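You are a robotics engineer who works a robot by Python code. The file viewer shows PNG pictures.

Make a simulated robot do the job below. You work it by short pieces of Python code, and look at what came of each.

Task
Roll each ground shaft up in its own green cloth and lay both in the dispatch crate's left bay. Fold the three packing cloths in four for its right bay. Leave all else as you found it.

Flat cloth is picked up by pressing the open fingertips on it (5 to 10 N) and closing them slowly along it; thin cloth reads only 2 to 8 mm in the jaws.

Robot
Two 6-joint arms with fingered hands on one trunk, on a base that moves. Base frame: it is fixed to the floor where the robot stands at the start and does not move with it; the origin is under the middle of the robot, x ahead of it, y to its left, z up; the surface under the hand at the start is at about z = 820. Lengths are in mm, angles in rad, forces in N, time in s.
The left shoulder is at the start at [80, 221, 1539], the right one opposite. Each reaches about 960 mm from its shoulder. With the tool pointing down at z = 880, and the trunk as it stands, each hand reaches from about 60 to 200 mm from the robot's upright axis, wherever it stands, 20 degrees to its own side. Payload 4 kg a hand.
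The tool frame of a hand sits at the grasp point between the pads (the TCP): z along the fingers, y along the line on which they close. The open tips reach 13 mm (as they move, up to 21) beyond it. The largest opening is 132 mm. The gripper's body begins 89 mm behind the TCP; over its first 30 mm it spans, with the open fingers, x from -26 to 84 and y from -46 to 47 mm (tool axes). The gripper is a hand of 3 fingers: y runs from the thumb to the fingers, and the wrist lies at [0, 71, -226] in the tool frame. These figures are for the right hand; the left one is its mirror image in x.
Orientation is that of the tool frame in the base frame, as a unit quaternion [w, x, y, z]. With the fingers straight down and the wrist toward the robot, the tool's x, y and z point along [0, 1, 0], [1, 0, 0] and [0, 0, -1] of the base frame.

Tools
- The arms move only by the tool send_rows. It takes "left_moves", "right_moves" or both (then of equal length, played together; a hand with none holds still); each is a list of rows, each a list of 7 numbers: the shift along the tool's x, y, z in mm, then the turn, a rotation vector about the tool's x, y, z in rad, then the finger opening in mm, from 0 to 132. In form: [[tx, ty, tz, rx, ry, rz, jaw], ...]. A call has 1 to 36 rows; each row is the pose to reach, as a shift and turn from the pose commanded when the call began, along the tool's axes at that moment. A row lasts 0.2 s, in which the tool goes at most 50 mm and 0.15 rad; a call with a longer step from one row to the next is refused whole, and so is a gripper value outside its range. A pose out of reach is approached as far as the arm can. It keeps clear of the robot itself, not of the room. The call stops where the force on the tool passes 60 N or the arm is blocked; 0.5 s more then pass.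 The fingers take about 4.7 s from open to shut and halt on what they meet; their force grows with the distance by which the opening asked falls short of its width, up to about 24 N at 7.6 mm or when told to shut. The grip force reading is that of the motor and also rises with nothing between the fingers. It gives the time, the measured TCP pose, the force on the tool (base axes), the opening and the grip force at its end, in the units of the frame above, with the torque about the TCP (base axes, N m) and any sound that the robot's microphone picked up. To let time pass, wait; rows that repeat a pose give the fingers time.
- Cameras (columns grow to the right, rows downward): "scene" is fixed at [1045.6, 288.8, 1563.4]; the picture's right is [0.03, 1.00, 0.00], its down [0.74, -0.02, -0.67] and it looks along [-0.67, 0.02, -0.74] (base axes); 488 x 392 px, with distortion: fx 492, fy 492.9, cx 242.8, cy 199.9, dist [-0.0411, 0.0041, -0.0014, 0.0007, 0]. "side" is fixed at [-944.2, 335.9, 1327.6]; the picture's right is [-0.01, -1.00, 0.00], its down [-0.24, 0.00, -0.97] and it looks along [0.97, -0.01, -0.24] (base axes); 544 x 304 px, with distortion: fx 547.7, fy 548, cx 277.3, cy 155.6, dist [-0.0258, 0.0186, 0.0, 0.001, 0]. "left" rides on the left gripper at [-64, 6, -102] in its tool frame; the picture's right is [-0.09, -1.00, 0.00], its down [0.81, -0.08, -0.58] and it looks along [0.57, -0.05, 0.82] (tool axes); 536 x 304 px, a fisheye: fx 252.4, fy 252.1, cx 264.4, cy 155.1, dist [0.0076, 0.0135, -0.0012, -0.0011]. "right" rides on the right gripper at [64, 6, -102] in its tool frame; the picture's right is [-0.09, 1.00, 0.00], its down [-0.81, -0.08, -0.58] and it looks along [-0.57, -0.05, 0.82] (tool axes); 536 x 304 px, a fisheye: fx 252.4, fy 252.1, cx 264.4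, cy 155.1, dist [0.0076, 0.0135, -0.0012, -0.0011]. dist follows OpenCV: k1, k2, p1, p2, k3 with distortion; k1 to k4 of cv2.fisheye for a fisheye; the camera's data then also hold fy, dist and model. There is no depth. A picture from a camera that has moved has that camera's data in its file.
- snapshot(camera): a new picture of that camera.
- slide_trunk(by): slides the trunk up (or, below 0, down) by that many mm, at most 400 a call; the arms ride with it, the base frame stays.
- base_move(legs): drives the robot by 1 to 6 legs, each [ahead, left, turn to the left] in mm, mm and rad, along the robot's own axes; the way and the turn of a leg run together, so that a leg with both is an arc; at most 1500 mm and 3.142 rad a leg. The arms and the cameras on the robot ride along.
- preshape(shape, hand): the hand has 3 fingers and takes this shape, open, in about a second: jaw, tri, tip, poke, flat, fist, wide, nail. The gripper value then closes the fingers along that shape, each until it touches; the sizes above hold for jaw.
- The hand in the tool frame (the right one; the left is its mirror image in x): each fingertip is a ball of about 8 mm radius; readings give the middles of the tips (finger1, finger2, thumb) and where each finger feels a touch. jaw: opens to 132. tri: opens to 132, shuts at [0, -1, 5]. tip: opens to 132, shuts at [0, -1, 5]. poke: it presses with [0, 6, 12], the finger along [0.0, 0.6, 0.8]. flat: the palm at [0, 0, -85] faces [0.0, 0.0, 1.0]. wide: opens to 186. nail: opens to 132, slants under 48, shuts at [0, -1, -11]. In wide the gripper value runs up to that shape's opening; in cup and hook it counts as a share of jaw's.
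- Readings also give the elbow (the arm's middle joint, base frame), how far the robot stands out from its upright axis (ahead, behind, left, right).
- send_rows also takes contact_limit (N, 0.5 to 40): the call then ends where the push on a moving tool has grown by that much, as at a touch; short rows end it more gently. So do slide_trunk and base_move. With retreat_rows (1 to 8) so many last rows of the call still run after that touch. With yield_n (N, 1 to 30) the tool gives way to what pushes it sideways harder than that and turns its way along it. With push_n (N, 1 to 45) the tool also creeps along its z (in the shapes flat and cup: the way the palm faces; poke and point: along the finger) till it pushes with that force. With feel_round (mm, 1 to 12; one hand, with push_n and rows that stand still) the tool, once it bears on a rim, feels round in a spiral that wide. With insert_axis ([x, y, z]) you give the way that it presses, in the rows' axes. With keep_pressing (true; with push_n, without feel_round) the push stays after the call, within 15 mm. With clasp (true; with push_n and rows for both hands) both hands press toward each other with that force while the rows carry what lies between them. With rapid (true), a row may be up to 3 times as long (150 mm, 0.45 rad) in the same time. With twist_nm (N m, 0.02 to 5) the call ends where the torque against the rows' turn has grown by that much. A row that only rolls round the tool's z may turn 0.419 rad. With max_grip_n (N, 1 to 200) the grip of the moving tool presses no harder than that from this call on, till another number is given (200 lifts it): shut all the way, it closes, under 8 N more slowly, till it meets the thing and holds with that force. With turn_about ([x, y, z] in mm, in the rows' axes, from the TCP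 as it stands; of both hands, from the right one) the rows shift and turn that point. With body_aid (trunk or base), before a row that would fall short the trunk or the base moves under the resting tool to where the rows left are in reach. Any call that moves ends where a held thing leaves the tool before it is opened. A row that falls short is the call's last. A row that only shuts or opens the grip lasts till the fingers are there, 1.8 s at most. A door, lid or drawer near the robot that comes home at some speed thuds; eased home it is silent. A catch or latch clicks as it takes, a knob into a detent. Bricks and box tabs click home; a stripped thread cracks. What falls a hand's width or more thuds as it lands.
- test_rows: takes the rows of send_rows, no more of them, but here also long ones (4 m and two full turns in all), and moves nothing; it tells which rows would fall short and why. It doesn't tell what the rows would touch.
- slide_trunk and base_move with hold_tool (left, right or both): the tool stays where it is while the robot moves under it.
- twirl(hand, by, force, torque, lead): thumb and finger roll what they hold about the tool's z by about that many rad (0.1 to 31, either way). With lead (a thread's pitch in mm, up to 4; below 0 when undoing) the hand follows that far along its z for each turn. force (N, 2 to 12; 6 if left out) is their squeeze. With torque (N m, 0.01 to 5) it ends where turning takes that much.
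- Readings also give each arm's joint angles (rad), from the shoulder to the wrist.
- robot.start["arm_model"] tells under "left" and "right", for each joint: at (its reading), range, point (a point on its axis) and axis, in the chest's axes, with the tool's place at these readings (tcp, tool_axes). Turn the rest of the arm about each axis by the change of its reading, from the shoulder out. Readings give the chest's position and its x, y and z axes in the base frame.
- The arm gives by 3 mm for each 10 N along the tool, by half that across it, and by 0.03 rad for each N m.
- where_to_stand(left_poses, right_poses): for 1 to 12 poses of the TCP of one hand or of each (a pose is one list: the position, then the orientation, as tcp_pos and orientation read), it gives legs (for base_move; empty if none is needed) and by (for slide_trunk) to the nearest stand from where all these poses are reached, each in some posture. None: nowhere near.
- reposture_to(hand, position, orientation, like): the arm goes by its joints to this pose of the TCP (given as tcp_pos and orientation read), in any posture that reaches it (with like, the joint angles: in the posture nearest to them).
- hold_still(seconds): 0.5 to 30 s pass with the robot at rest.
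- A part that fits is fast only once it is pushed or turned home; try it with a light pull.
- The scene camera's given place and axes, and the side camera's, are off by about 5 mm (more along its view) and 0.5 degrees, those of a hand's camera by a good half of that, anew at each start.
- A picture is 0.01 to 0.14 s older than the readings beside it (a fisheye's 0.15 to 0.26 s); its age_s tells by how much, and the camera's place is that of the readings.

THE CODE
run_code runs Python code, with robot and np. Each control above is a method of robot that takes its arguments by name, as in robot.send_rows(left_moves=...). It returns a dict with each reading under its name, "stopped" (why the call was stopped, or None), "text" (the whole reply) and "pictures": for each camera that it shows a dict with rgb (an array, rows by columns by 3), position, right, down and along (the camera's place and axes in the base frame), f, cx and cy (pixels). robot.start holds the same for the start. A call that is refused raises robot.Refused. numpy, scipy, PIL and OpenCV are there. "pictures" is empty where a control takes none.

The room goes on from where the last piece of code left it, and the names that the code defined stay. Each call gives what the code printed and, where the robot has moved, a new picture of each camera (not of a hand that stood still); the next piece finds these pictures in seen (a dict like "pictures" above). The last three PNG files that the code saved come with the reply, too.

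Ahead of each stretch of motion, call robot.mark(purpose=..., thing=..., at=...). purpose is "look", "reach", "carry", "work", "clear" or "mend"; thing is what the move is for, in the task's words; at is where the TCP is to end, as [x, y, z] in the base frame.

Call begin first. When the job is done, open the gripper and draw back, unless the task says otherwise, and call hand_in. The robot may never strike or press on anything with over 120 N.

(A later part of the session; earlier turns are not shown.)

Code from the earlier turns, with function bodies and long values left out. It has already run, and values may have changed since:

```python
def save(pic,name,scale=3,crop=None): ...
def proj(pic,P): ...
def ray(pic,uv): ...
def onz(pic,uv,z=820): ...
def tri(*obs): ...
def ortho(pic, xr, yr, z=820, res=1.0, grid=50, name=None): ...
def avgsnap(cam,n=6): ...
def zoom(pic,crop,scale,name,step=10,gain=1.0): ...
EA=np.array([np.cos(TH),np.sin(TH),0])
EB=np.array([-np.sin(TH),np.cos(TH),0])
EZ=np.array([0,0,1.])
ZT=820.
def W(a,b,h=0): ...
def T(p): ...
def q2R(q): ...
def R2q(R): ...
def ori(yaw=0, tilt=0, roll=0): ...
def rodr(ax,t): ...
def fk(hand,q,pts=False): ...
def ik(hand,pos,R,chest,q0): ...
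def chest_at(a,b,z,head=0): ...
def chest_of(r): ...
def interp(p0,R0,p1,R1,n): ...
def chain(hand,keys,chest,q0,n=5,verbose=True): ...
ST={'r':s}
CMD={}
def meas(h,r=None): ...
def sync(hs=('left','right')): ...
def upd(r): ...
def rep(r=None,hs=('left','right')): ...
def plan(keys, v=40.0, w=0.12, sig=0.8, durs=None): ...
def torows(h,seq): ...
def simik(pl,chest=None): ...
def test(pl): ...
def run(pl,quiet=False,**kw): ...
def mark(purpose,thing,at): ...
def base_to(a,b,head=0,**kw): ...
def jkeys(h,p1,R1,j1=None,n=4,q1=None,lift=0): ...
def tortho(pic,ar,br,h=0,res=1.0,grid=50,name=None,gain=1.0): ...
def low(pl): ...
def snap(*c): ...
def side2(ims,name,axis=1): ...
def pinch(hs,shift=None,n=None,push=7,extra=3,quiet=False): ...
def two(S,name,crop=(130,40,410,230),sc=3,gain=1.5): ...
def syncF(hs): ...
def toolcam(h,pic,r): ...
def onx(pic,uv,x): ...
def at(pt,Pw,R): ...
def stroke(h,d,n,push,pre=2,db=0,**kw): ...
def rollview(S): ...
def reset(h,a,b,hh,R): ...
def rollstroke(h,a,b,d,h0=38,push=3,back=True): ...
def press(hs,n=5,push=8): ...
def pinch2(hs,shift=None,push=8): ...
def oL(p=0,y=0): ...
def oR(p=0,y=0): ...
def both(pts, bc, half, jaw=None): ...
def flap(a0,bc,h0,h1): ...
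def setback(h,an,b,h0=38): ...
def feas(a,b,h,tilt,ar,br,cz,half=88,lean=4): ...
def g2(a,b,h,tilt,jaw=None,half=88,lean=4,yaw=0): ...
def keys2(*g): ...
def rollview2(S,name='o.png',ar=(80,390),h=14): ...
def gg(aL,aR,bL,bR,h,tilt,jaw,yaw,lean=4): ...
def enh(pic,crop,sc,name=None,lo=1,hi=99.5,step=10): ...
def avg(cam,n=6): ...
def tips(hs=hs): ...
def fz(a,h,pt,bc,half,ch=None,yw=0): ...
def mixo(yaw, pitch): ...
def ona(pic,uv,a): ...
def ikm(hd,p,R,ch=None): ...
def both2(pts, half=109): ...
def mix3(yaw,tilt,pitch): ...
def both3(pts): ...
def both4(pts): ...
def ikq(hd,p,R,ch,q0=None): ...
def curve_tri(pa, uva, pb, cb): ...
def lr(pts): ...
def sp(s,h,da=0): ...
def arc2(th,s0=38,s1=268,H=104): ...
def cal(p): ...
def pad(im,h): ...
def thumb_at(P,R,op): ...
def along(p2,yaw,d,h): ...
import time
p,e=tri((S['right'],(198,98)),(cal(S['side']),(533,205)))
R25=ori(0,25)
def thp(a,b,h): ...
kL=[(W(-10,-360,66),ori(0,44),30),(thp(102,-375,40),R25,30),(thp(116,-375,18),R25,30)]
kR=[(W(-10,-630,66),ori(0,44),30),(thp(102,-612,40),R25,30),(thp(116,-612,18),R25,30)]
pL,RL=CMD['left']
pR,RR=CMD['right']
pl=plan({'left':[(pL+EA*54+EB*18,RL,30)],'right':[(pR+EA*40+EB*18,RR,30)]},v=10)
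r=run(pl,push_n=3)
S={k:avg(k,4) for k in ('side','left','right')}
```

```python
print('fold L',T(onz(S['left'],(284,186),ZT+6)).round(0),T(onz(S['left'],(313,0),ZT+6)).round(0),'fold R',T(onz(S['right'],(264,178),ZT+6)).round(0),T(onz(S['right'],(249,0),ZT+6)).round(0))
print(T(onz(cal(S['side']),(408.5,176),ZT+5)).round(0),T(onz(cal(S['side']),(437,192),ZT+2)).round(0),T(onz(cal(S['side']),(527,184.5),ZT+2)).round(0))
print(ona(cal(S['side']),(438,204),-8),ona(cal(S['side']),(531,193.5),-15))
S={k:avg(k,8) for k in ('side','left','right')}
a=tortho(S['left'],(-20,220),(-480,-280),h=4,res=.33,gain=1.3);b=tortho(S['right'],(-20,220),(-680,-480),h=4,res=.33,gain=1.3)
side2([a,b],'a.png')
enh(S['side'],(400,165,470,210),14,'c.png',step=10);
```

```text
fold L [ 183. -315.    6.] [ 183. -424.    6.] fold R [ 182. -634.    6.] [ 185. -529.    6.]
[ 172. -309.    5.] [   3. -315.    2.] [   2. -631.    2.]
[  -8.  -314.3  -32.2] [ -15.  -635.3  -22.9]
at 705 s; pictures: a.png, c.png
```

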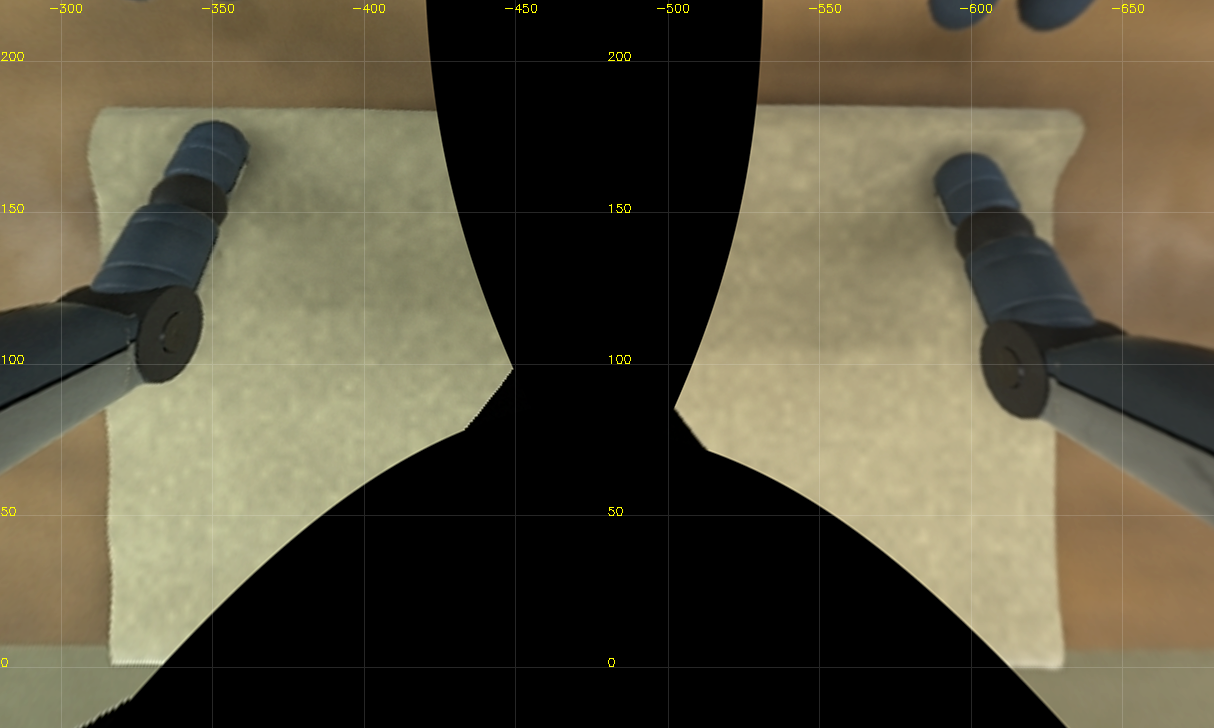

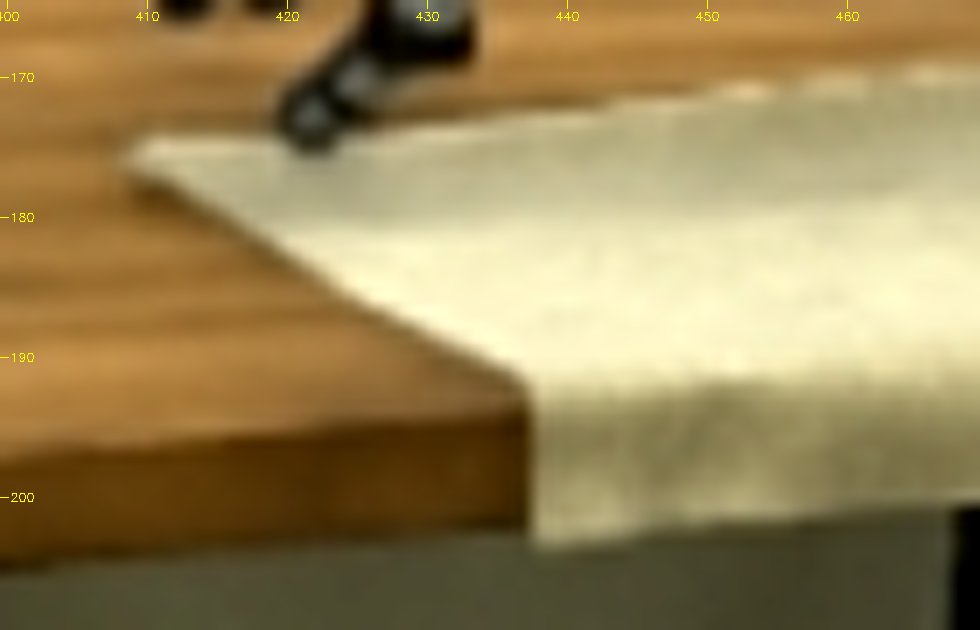

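```python
syncF(['left','right'])
pL,RL=CMD['left'];pR,RR=CMD['right']
pl=plan({'left':[(pL+EA*13-EZ*1,RL,30)],'right':[(pR+EA*6-EZ*.5,RR,30)]},v=8)
r=run(pl,quiet=True)
pL,RL=CMD['left'];pR,RR=CMD['right']
kL=[(pL+EZ*22-EA*6,RL,30),(W(20,-345,62),ori(0,45),30),(W(-50,-334,40),ori(0,58),32),(W(-58,-333,5),ori(0,60),32)]
kR=[(pR+EZ*22-EA*6,RR,30),(W(20,-606,62),ori(0,45),30),(W(-50,-614,40),ori(0,58),32),(W(-58,-615,5),ori(0,60),32)]
pl=plan({'left':kL,'right':kR},v=[14,34,28,16],w=.12)
simik(pl);r=test(pl)
if 'short' not in r['text']:
    mark('reach','cream packing cloth: corner tips',kL[-1][0])
    r=run(pl)
    S={k:avg(k,5) for k in ('side','left','right')}
    two(S,'b.png',crop=(100,0,436,230),sc=2.4,gain=1.3)
    enh(S['side'],(400,140,544,230),7,'c.png',step=20)
```

```text
ik left rows 15 worst 0.0 at 3 margin 0.35 dq 0.16 [-0.65 -0.56  1.61 -0.29 -0.8   0.84]
 ik right rows 15 worst 0.0 at 2 margin 0.34 dq 0.15 [-0.8  -0.52  1.6  -0.33 -0.85  0.99]
every row is in reach
left fingertips at the last pose, as now bent (base frame): [[582.0, -217.0, 843.0], [576.0, -193.0, 843.0], [554.0, -211.0, 801.0]]
right fingertips at the last pose, as now bent (base frame): [[642.0, -466.0, 842.0], [647.0, -490.0, 843.0], [620.0, -484.0, 803.0]]
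t 711.1 stopped: None
  left abh [ -59.2 -333.7    5.5] F [-0.2 -1.5  0.7] open 30.8 grip 0.0 q [-0.68 -0.56  1.62 -0.3  -0.8   0.87]
  right abh [ -57.8 -614.5    5.4] F [-4.1  2.3 -4.1] open 30.0 grip 0.1 q [-0.8  -0.53  1.61 -0.32 -0.86  0.98]
  | left joints allow a turn about the tool's z of: [3.84, -2.094] | right joints allow a turn about the tool's z of: [0.873, -4.014]
at 711 s; pictures: scene, right, left, side, b.png, c.png
```

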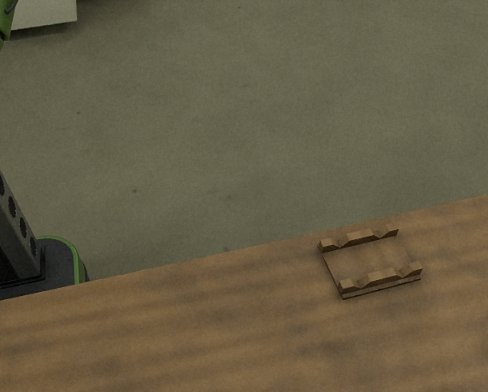

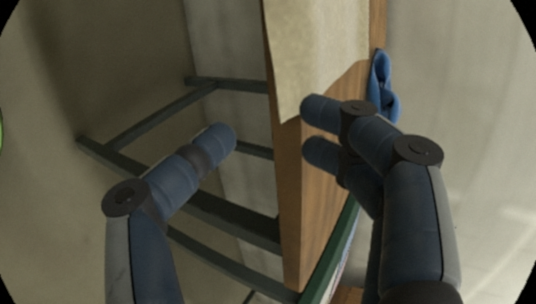

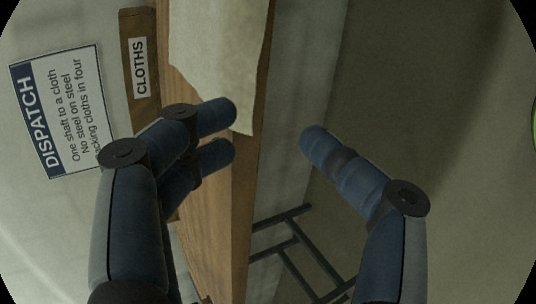

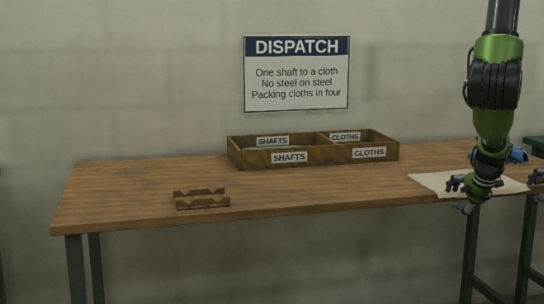

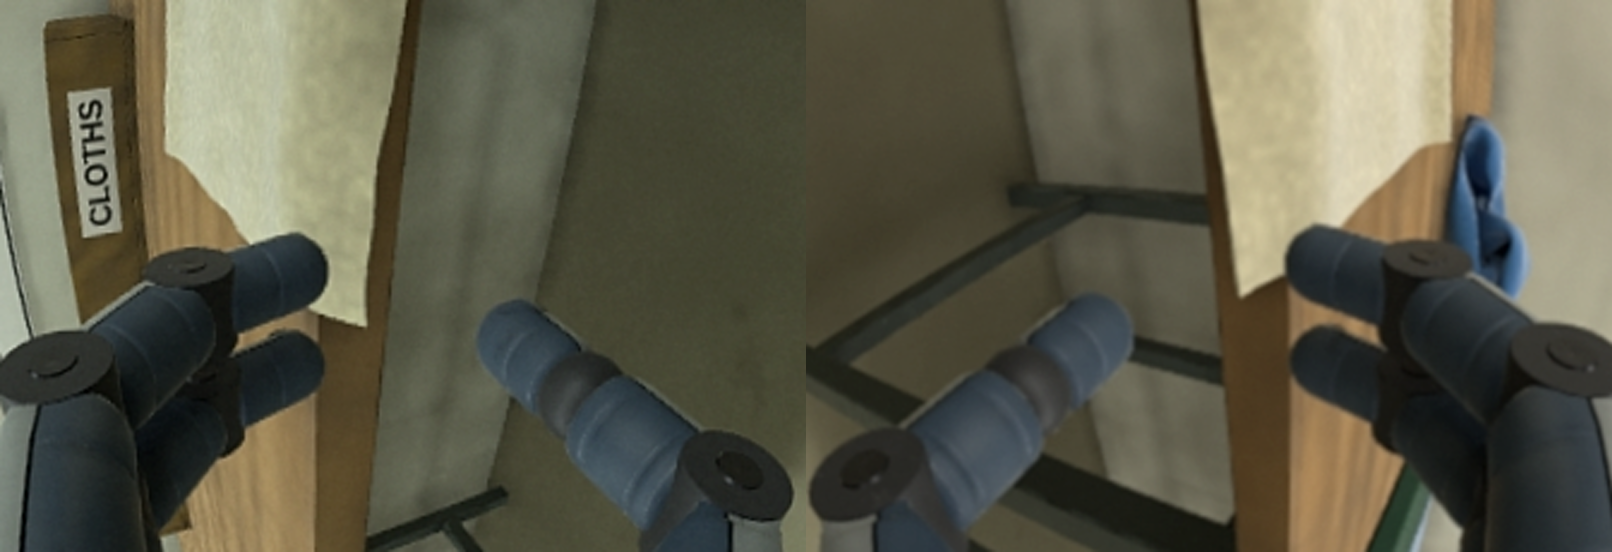

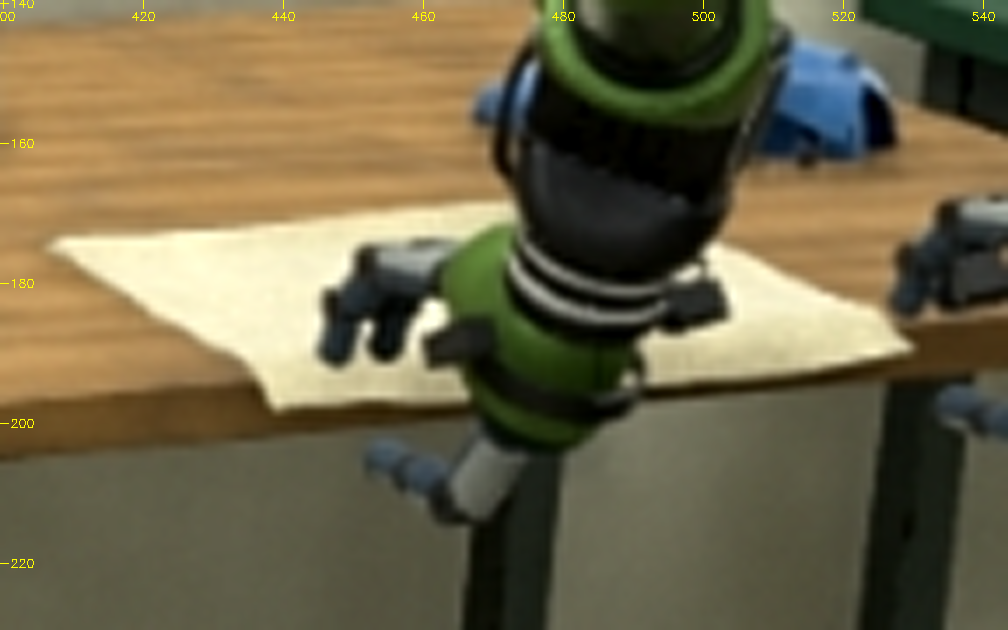

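```python
cL,e=tri((S['left'],(252.3,135.5)),(cal(S['side']),(438.3,198)));print('L corner',T(cL),e)
cR,e=tri((S['right'],(280.5,123.5)),(cal(S['side']),(530,189.3)));print('R corner',T(cR),e)
for a in (-25,-20,-15,-10): print(a,ona(S['left'],(252.3,135.5),a),ona(S['right'],(280.5,123.5),a),ona(S['left'],(256,85),a),ona(S['right'],(273,70),a))
# table edge: top line in the two hand cameras and side
for k,uv in (('left',(232,200)),('right',(301,200))): print(k,T(onz(S[k],uv,ZT)).round(1))
for k,uv in (('left',(255,200)),('right',(278,200))): print(k,ona(S[k],uv,0))
print(ST['r']['left_fingertips'],ST['r']['right_fingertips'])
```

```text
L corner [ -16.20131441 -309.17780368  -11.3       ] [1.1, 1.1]
R corner [ -16.17362346 -628.37405873   -7.9       ] [0.4, 0.4]
-25 [ -25.  -315.1   -7.4] [ -25.  -622.6   -2.6] [ -25.  -349.2   -6.9] [ -25.  -589.3   -4.7]
-20 [ -20.  -311.6  -10.3] [ -20.  -625.7   -5.4] [ -20.  -347.2   -9.8] [ -20.  -590.9   -7.6]
-15 [ -15.  -308.2  -13.2] [ -15.  -628.7   -8.2] [ -15.  -345.1  -12.7] [ -15.  -592.6  -10.5]
-10 [ -10.  -304.7  -16.1] [ -10.  -631.8  -11. ] [ -10.  -343.1  -15.6] [ -10.  -594.2  -13.4]
left [ -12.9 -248.3    0. ]
right [  -2.1 -708.2    0. ]
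left [   0.  -223.4  -30.6]
right [  -0.  -720.4  -24.6]
[[-12.0, 24.2, 4.9], [12.3, 23.1, 4.1], [0.2, -25.1, 4.1]] [[11.9, 22.8, 6.5], [-12.7, 24.5, 5.0], [-0.2, -25.1, 4.5]]
at 711 s; pictures: none, as the robot has not moved
```

```python
R60=ori(0,60)
def sc(b): return [(thumb_at(W(-42,b,-25),R60,32),R60,32),(thumb_at(W(-12.5,b,-25),R60,32),R60,32),(thumb_at(W(-11.5,b,-8),R60,24),R60,24),(thumb_at(W(-9,b,3),R60,13),R60,13),(thumb_at(W(-8,b,5),R60,0),R60,0)]
pl=plan({'left':sc(-324),'right':sc(-613)},v=[14,10,6,5,4],w=.1,sig=.5)
for h in pl: pl[h]+=pl[h][-1:]*3
simik(pl);r=test(pl)
if 'short' not in r['text']:
    mark('reach','cream packing cloth: corner tips',pl['left'][-1][0])
    r=run(pl,contact_limit=12)
    S={k:avg(k,4) for k in ('side','left','right')}
    two(S,'b.png',crop=(130,20,406,220),sc=2.9,gain=1.3)
    print(r['left_fingertips'],r['right_fingertips'])
```

```text
ik left rows 16 worst 0.0 at 8 margin 0.6 dq 0.1 [-0.39 -0.47  1.59 -0.18 -0.8   0.5 ]
 ik right rows 16 worst 0.0 at 11 margin 0.64 dq 0.06 [-0.57 -0.43  1.57 -0.25 -0.86  0.71]
every row is in reach
left fingertips at the last pose, as now bent (base frame): [[631.0, -195.0, 848.0], [626.0, -172.0, 848.0], [604.0, -190.0, 807.0]]
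right fingertips at the last pose, as now bent (base frame): [[694.0, -452.0, 847.0], [699.0, -476.0, 849.0], [671.0, -470.0, 807.0]]
t 716.9 stopped: None
  left abh [  -6.2 -325.1   11.5] F [ 0.6 -2.9  3.9] open 0.0 grip 17.9 q [-0.41 -0.48  1.6  -0.19 -0.8   0.53]
  right abh [  -4.6 -612.1   12.1] F [-3.5  3.3 -0.4] open 2.2 grip 24.4 q [-0.58 -0.44  1.58 -0.25 -0.87  0.72]
  | left_mean force: [1.23, -2.38, 3.24] | right_mean force: [-4.27, 2.23, -0.76] | left joints allow a turn about the tool's z of: [3.491, -2.443] | right joints allow a turn about the tool's z of: [2.094, -3.665]
[[-12.3, 3.7, 4.6], [11.4, 0.0, 5.3], [0.3, -9.4, 3.1]] [[11.6, -1.6, 2.7], [-12.0, 0.0, 3.3], [0.2, -10.7, 1.5]]
at 717 s; pictures: scene, right, left, side, b.png
```

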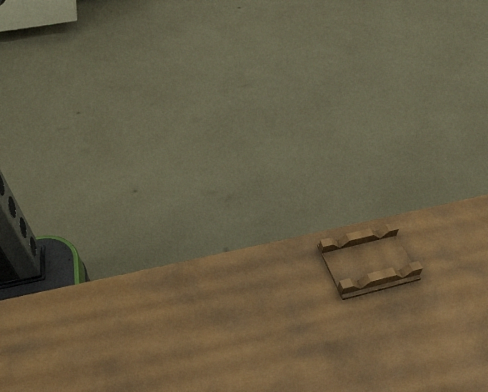

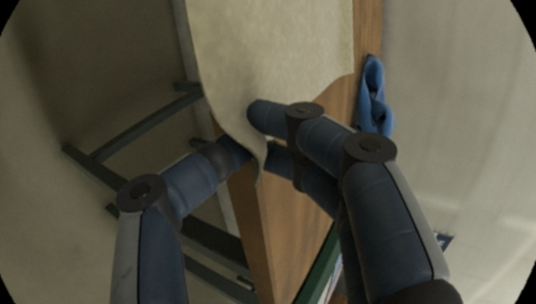

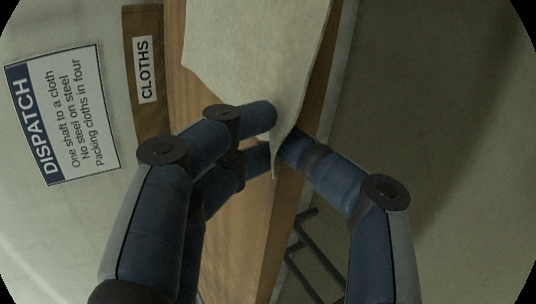

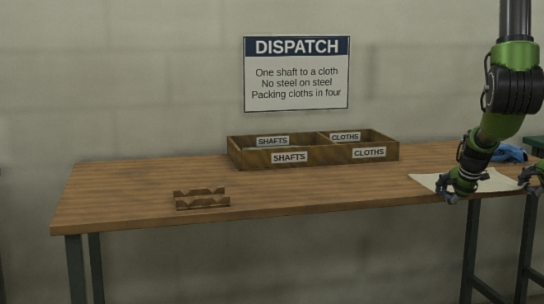

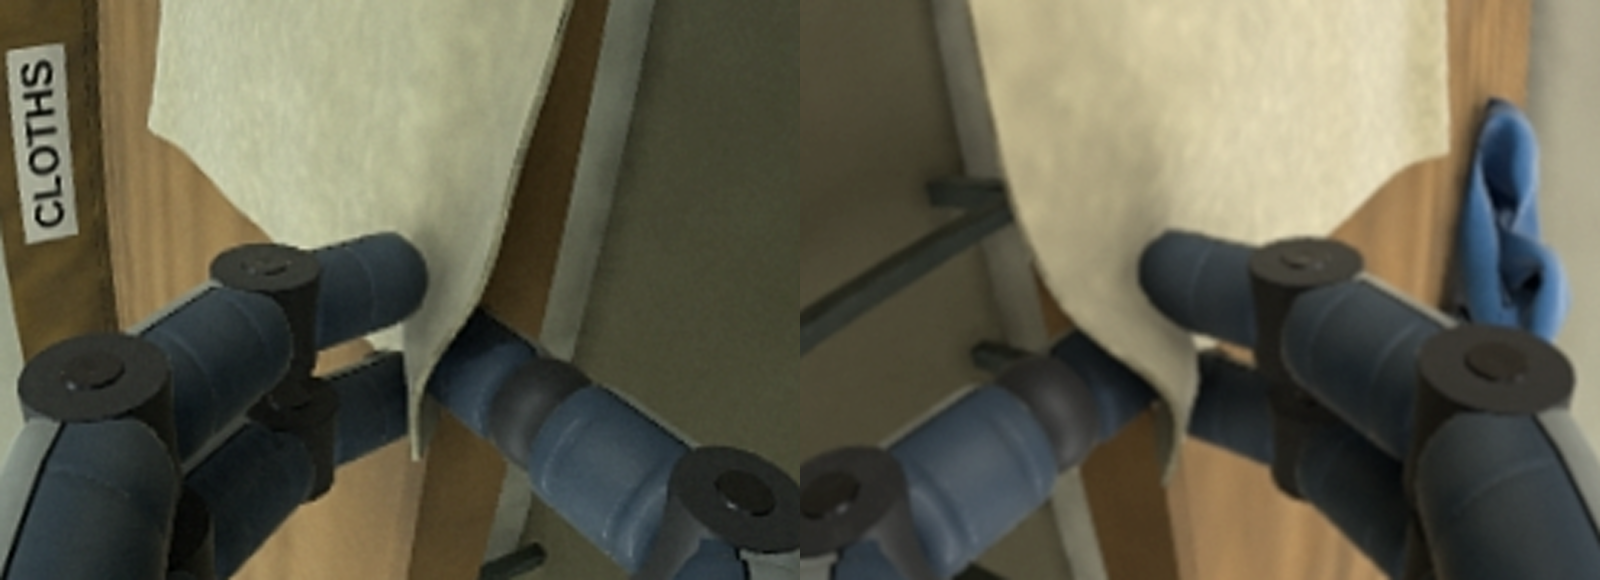

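```python
def ll(pts,bc=-468.5,half=143):
    return {'left':[(W(p[0],bc+half,p[1]),ori(0,p[2]),0) for p in pts],'right':[(W(p[0],bc-half,p[1]),ori(0,p[2]),0) for p in pts]}
pts=[(-6,22,60),(10,62,60),(90,135,58),(190,180,58),(240,172,57),(256,140,56)]
pl=plan(ll(pts),v=[4,16,26,26,20,16],w=.1)
simik(pl);r=test(pl)
if 'short' not in r['text']:
    mark('work','cream packing cloth: first fold',W(256,-325,140))
    r=run(pl)
    time.sleep(.4)
    S={k:avg(k,4) for k in ('side','left','right')}
    two(S,'b.png',crop=(0,0,536,304),sc=1.5,gain=1.3)
    enh(S['side'],(380,90,544,210),6,'c.png',step=20)
```

```text
ik left rows 22 worst 0.0 at 1 margin 0.59 dq 0.07 [-0.14  0.11  1.49 -0.04 -1.33  0.15]
 ik right rows 22 worst 0.0 at 1 margin 0.59 dq 0.07 [-0.22  0.13  1.47 -0.06 -1.33  0.23]
every row is in reach
left fingertips at the last pose, as now bent (base frame): [[876.0, -138.0, 961.0], [868.0, -115.0, 957.0], [864.0, -128.0, 950.0]]
right fingertips at the last pose, as now bent (base frame): [[933.0, -395.0, 956.0], [940.0, -418.0, 957.0], [930.0, -408.0, 949.0]]
t 721.8 stopped: None
  left abh [ 255.6 -325.4  140.4] F [-0.4 -4.3  0.4] open 0.0 grip 24.4 q [-0.15  0.09  1.52 -0.04 -1.34  0.16]
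  right abh [ 257.  -611.7  138.9] F [-4.1  4.2 -3.8] open 2.0 grip 23.7 q [-0.22  0.12  1.49 -0.06 -1.33  0.23]
  | left joints allow a turn about the tool's z of: [3.142, -2.618] | right joints allow a turn about the tool's z of: [2.443, -3.316]
at 722 s; pictures: scene, right, left, side, b.png, c.png
```

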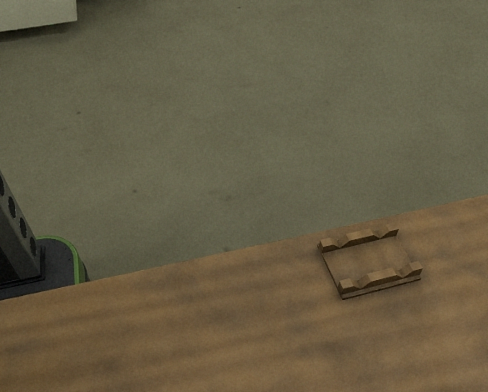

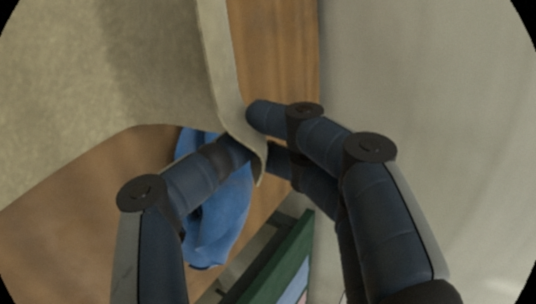

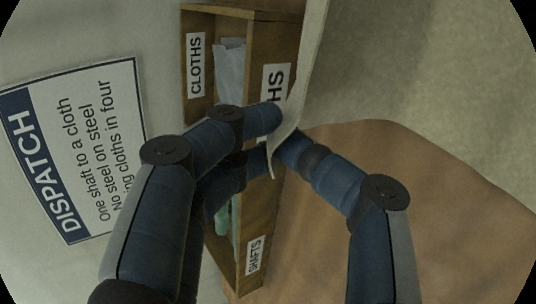

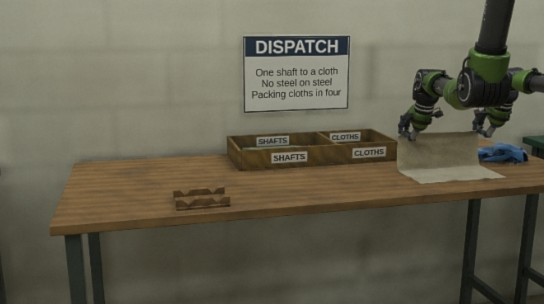

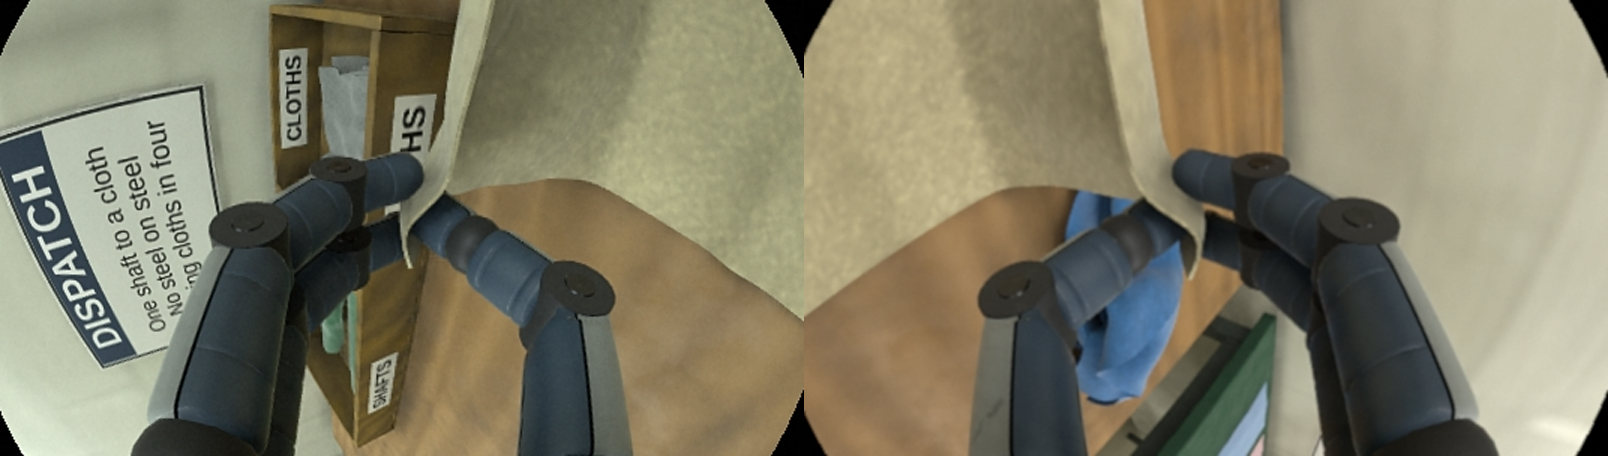

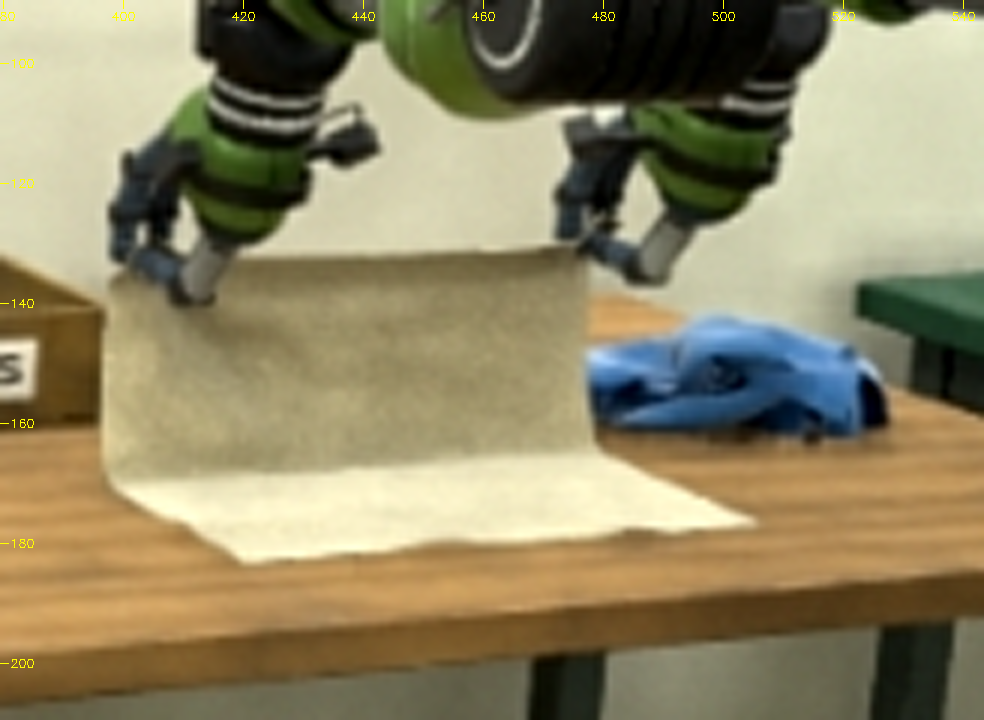

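```python
cl=T(onz(cal(S['side']),(420,183.5),ZT+2));cr=T(onz(cal(S['side']),(505.5,176.5),ZT+2));print(cl.round(0),cr.round(0))
for uv in [(400,125),(470,170),(535,213)]: print(T(onz(S['left'],uv,ZT+2)).round(0))
for uv in [(125,128),(60,172),(0,212)]: print(T(onz(S['right'],uv,ZT+2)).round(0))
ae=(cl[0]+cr[0])/2+2;print(ae)
pts=[(ae+128,115,55),(ae+92,80,53),(ae+56,46,50)]
pl=plan(ll(pts,bc=-466,half=142.5),v=16,w=.1)
simik(pl);r=test(pl)
if 'short' not in r['text']:
    r=run(pl)
    time.sleep(.4)
    S={k:avg(k,4) for k in ('side','left','right')}
    two(S,'b.png',crop=(0,0,536,304),sc=1.5,gain=1.3)
    enh(S['side'],(380,120,544,210),6,'c.png',step=20)
    a=tortho(S['left'],(40,300),(-480,-280),h=3,res=.4,gain=1.3);b=tortho(S['right'],(40,300),(-680,-480),h=3,res=.4,gain=1.3)
    side2([a,b],'a.png')
```

```text
[  95. -309.    2.] [  97. -623.    2.]
[ 249. -310.    2.]
[ 178. -310.    2.]
[ 116. -313.    2.]
[ 246. -627.    2.]
[ 180. -628.    2.]
[ 122. -625.    2.]
97.95232666273017
 ik left rows 12 worst 0.0 at 8 margin 0.68 dq 0.02 [-0.17 -0.08  1.47 -0.03 -1.22  0.18]
 ik right rows 12 worst 0.0 at 0 margin 0.68 dq 0.02 [-0.29 -0.05  1.45 -0.05 -1.23  0.3 ]
every row is in reach
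left fingertips at the last pose, as now bent (base frame): [[774.0, -160.0, 865.0], [768.0, -137.0, 863.0], [764.0, -150.0, 857.0]]
right fingertips at the last pose, as now bent (base frame): [[832.0, -415.0, 862.0], [838.0, -438.0, 863.0], [828.0, -428.0, 856.0]]
t 725.2 stopped: None
  left abh [ 153.3 -323.4   45.9] F [-0.3 -2.8  0.7] open 0.0 grip 24.8 q [-0.18 -0.09  1.49 -0.04 -1.22  0.2 ]
  right abh [ 154.8 -608.3   45.2] F [-3.5  3.6 -3.4] open 2.0 grip 23.6 q [-0.29 -0.06  1.45 -0.05 -1.23  0.3 ]
  | left joints allow a turn about the tool's z of: [3.142, -2.618] | right joints allow a turn about the tool's z of: [2.443, -3.316]
at 725 s; pictures: scene, right, left, side, b.png, c.png, a.png
```

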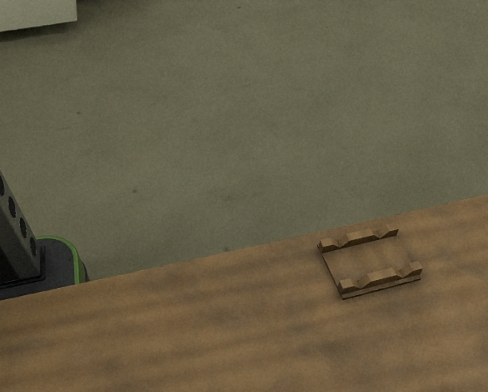

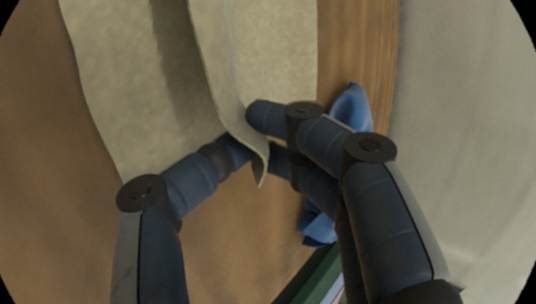

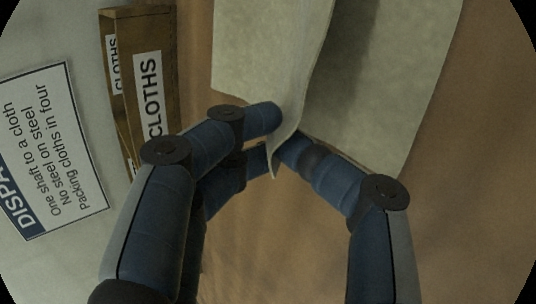

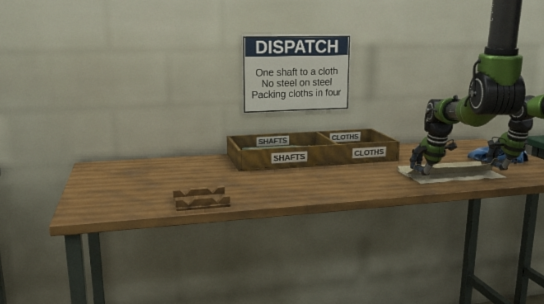

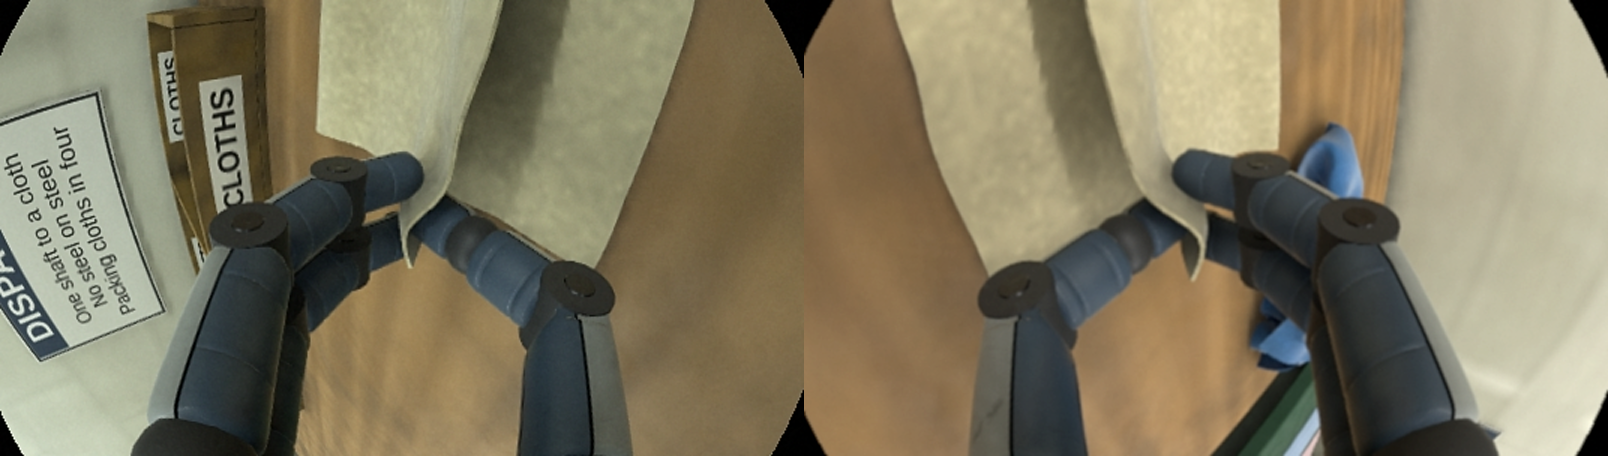

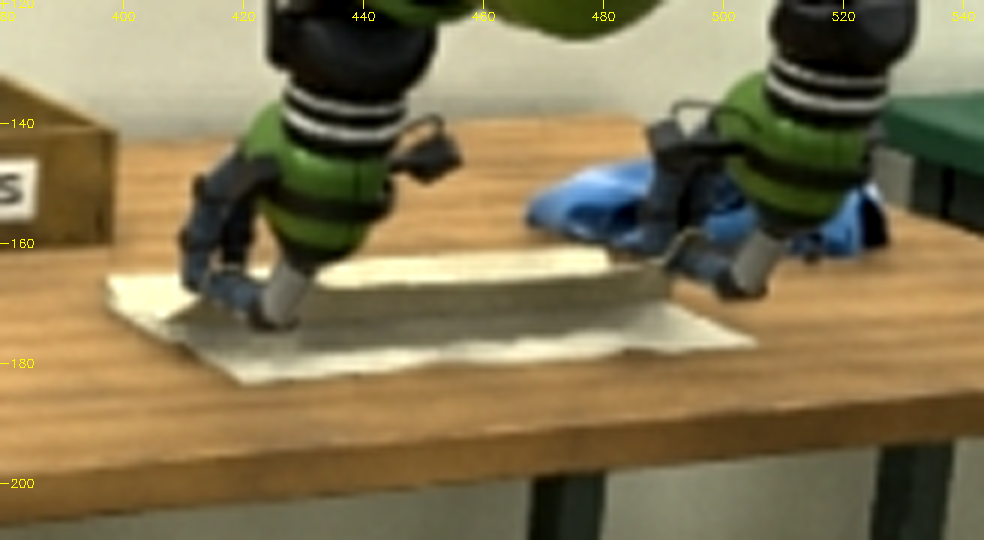

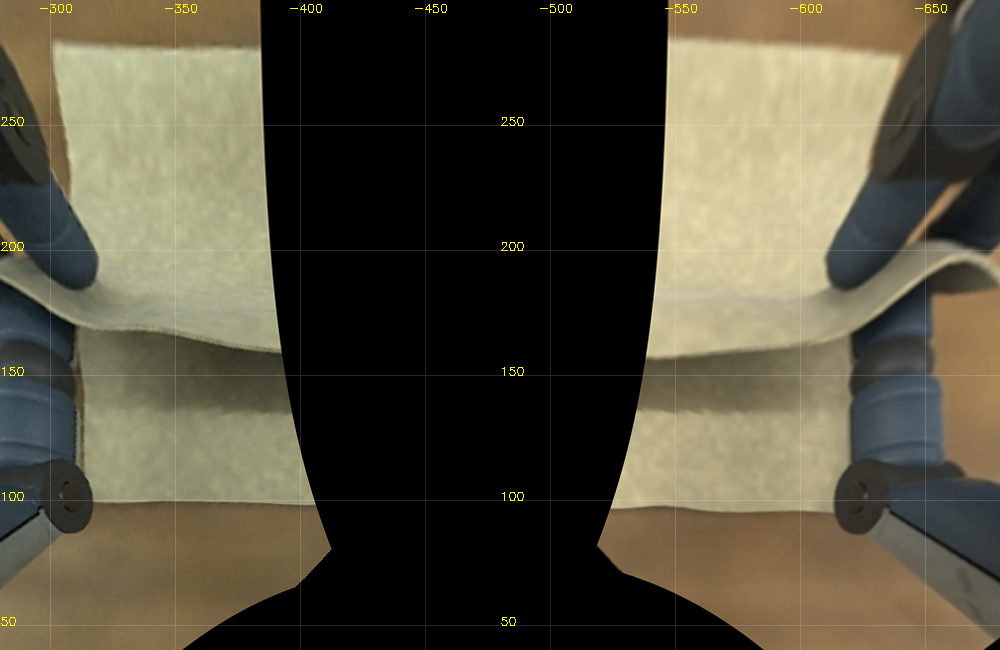

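```python
pl=plan(ll([(128,32,44),(108,24,38)],bc=-467.5,half=142.5),v=10,w=.08)
r=run(pl,contact_limit=10)
R38=ori(0,38)
kL=[(W(106,-325,25),R38,12),(W(86,-325,28),R38,24),(W(70,-325,60),ori(0,38),28),(W(90,-325,120),ori(30,36),34)]
kR=[(W(106,-610,25),R38,12),(W(86,-610,28),R38,24),(W(70,-612,60),ori(0,38),28),(W(80,-700,130),mix3(-40,0,36),34)]
pl=plan({'left':kL,'right':kR},v=[6,9,18,30],w=.13)
simik(pl);r=test(pl)
if 'short' not in r['text']:
    mark('clear','cream packing cloth: let go of the first fold',kL[-1][0])
    r=run(pl)
    time.sleep(.3)
    S={k:avg(k,4) for k in ('side','left','right')}
    two(S,'b.png',crop=(0,0,536,304),sc=1.5,gain=1.3)
    enh(S['side'],(380,120,544,210),6,'c.png',step=20)
    a=tortho(S['left'],(40,300),(-500,-280),h=5,res=.4,gain=1.3);b=tortho(S['right'],(40,300),(-680,-460),h=5,res=.4,gain=1.3)
    side2([a,b],'a.png')
```

```text
t 728.0 stopped: None
  left abh [ 108.1 -325.2   24.6] F [ 0.8 -2.6  0.2] open 0.0 grip 24.4 q [-0.18 -0.09  1.49  0.   -1.43  0.19]
  right abh [ 108.2 -610.    24.1] F [-2.7  3.2 -2.8] open 2.0 grip 23.9 q [-0.28 -0.07  1.46  0.01 -1.43  0.28]
  | left joints allow a turn about the tool's z of: [3.142, -2.443] | right joints allow a turn about the tool's z of: [2.443, -3.316]
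 ik left rows 15 worst 0.0 at 0 margin 0.27 dq 0.11 [-0.28 -0.09  1.78  0.05 -1.73  0.82]
 ik right rows 15 worst 0.0 at 3 margin 0.33 dq 0.08 [ 0.13 -0.21  1.89  0.43 -1.67  0.48]
every row is in reach
left fingertips at the last pose, as now bent (base frame): [[716.0, -172.0, 938.0], [699.0, -156.0, 936.0], [701.0, -170.0, 932.0]]
right fingertips at the last pose, as now bent (base frame): [[787.0, -521.0, 951.0], [780.0, -543.0, 942.0], [776.0, -527.0, 943.0]]
t 731.9 stopped: None
  left abh [  89.2 -325.4  120.3] F [-0.4 -1.3 -0.4] open 32.2 grip 0.0 q [-0.3  -0.1   1.79  0.05 -1.74  0.83]
  right abh [  80.2 -700.5  130.2] F [-3.   2.  -3.2] open 32.5 grip 0.0 q [ 0.13 -0.22  1.9   0.44 -1.68  0.48]
  | left joints allow a turn about the tool's z of: [4.014, -1.92] | right joints allow a turn about the tool's z of: [2.269, -3.665]
at 732 s; pictures: scene, right, left, side, b.png, c.png, a.png
```

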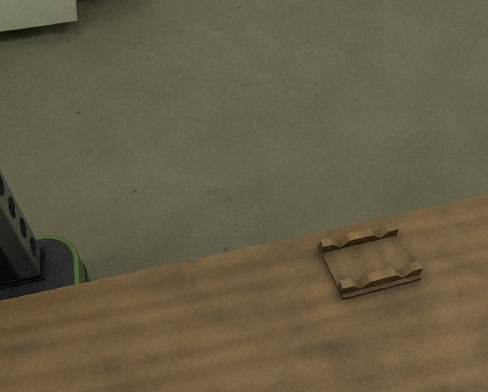

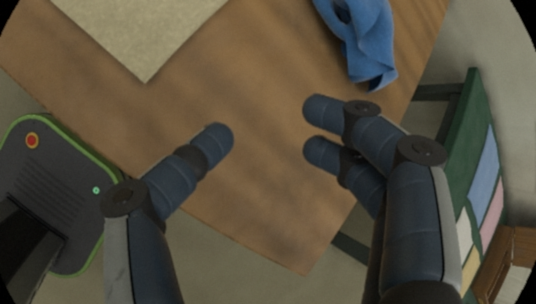

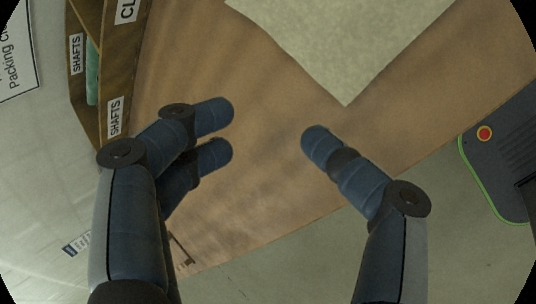

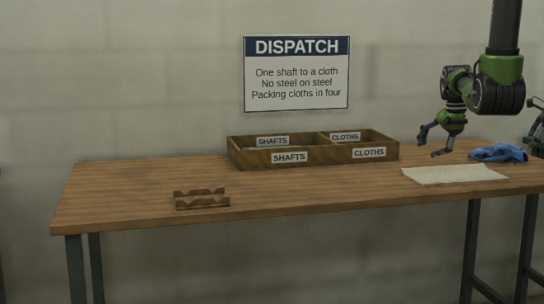

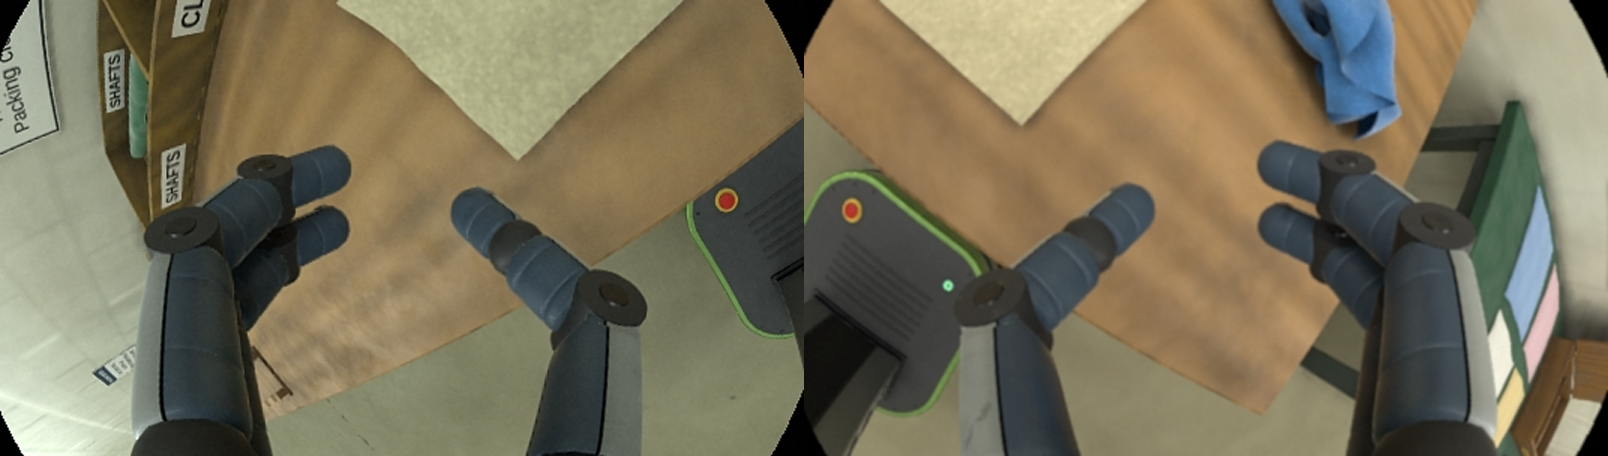

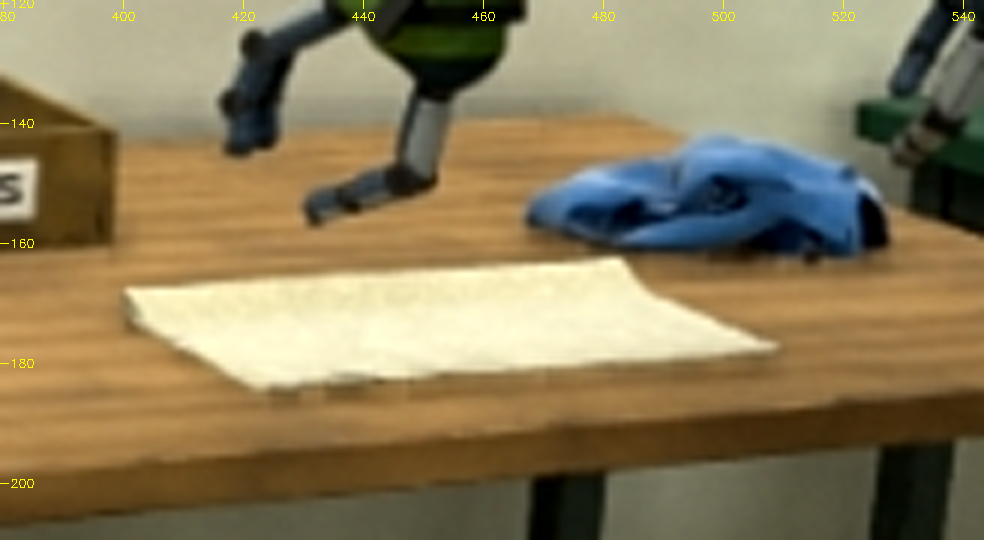

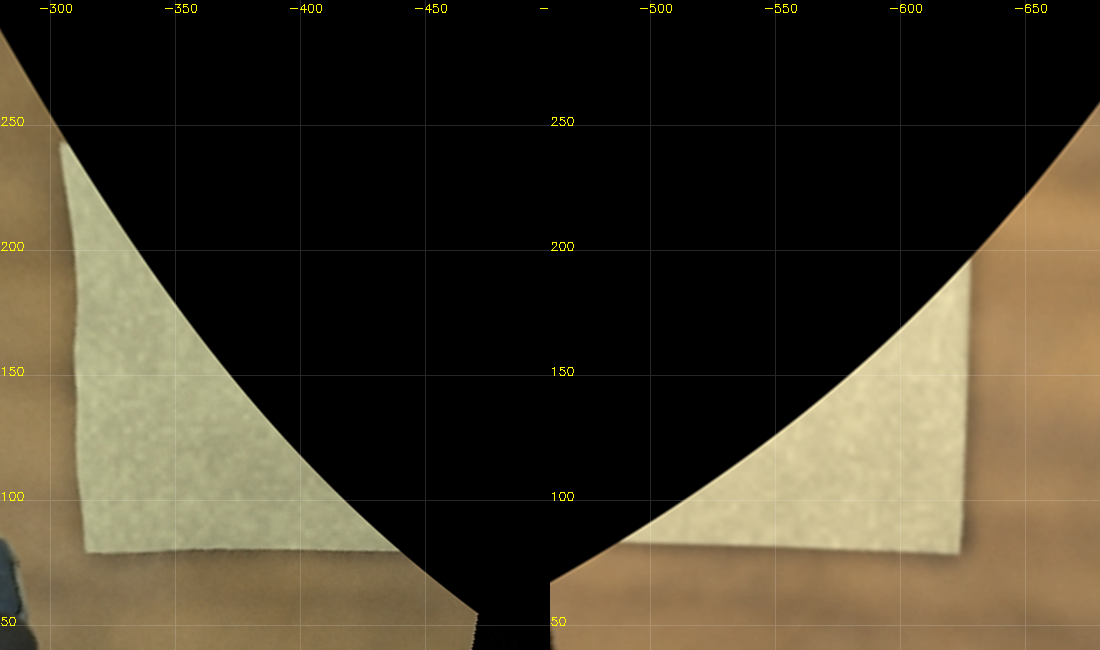

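```python
mark('reach','cream packing cloth: left end',W(168,-335,21))
r=base_to(-292,-487)
e0=np.array([168.,-311.]);u=np.array([0.,-1.]);yw=90
kL=[(W(172,-330,90),mix3(66,0,14),40),(sp(24,46),ori(yw,-3.5),42),(sp(24,24),ori(yw,-3.5),42)]
kR=[(W(170,-770,150),mix3(-66,0,34),38),(W(160,-825,160),mix3(-90,0,32),44),(W(160,-830,160),mix3(-90,0,32),44)]
pl=plan({'left':kL,'right':kR},v=[30,24,10],w=.13)
simik(pl);r=test(pl)
if 'short' not in r['text']:
    r=run(pl)
    S={k:avg(k,4) for k in ('side','left','right')}
    two(S,'b.png',crop=(0,0,536,304),sc=1.5,gain=1.3)
    tortho(S['left'],(40,300),(-520,-260),h=4,res=.4,gain=1.3,name='a.png')
```

```text
t 734.0 stopped: None
  left abh [ 184.2 -326.   120.4] F [-0.1 -1.3 -0.3] open 32.2 grip 0.0 q [-0.29 -0.1   1.79  0.05 -1.74  0.83]
  right abh [ 174.2 -701.4  130.1] F [-2.7  1.6 -2.8] open 32.5 grip 0.0 q [ 0.13 -0.22  1.9   0.44 -1.68  0.48]
  base ab [-293.2 -484.9] head -0.2 chest z 1538.7
 ik left rows 15 worst 0.0 at 0 margin 0.27 dq 0.09 [ 0.04  0.04  1.34  0.77 -1.46  1.41]
 ik right rows 15 worst 0.0 at 12 margin 0.28 dq 0.05 [ 0.65 -0.16  1.87  0.87 -1.72  0.85]
every row is in reach
left fingertips at the last pose, as now bent (base frame): [[790.0, -131.0, 837.0], [767.0, -136.0, 837.0], [790.0, -183.0, 841.0]]
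right fingertips at the last pose, as now bent (base frame): [[910.0, -662.0, 981.0], [890.0, -667.0, 969.0], [887.0, -615.0, 976.0]]
t 738.5 stopped: None
  left abh [ 168.2 -334.8   23.2] F [-1.5 -0.2 -0.6] open 39.5 grip 0.0 q [ 0.04  0.02  1.36  0.76 -1.46  1.42]
  right abh [ 160.5 -829.2  159.1] F [-2.6  1.7 -2.4] open 41.8 grip 0.1 q [ 0.66 -0.17  1.88  0.87 -1.73  0.83]
  | left joints allow a turn about the tool's z of: [1.396, -1.222] | right joints allow a turn about the tool's z of: [1.745, -3.665]
at 739 s; pictures: scene, right, left, side, b.png, a.png
```

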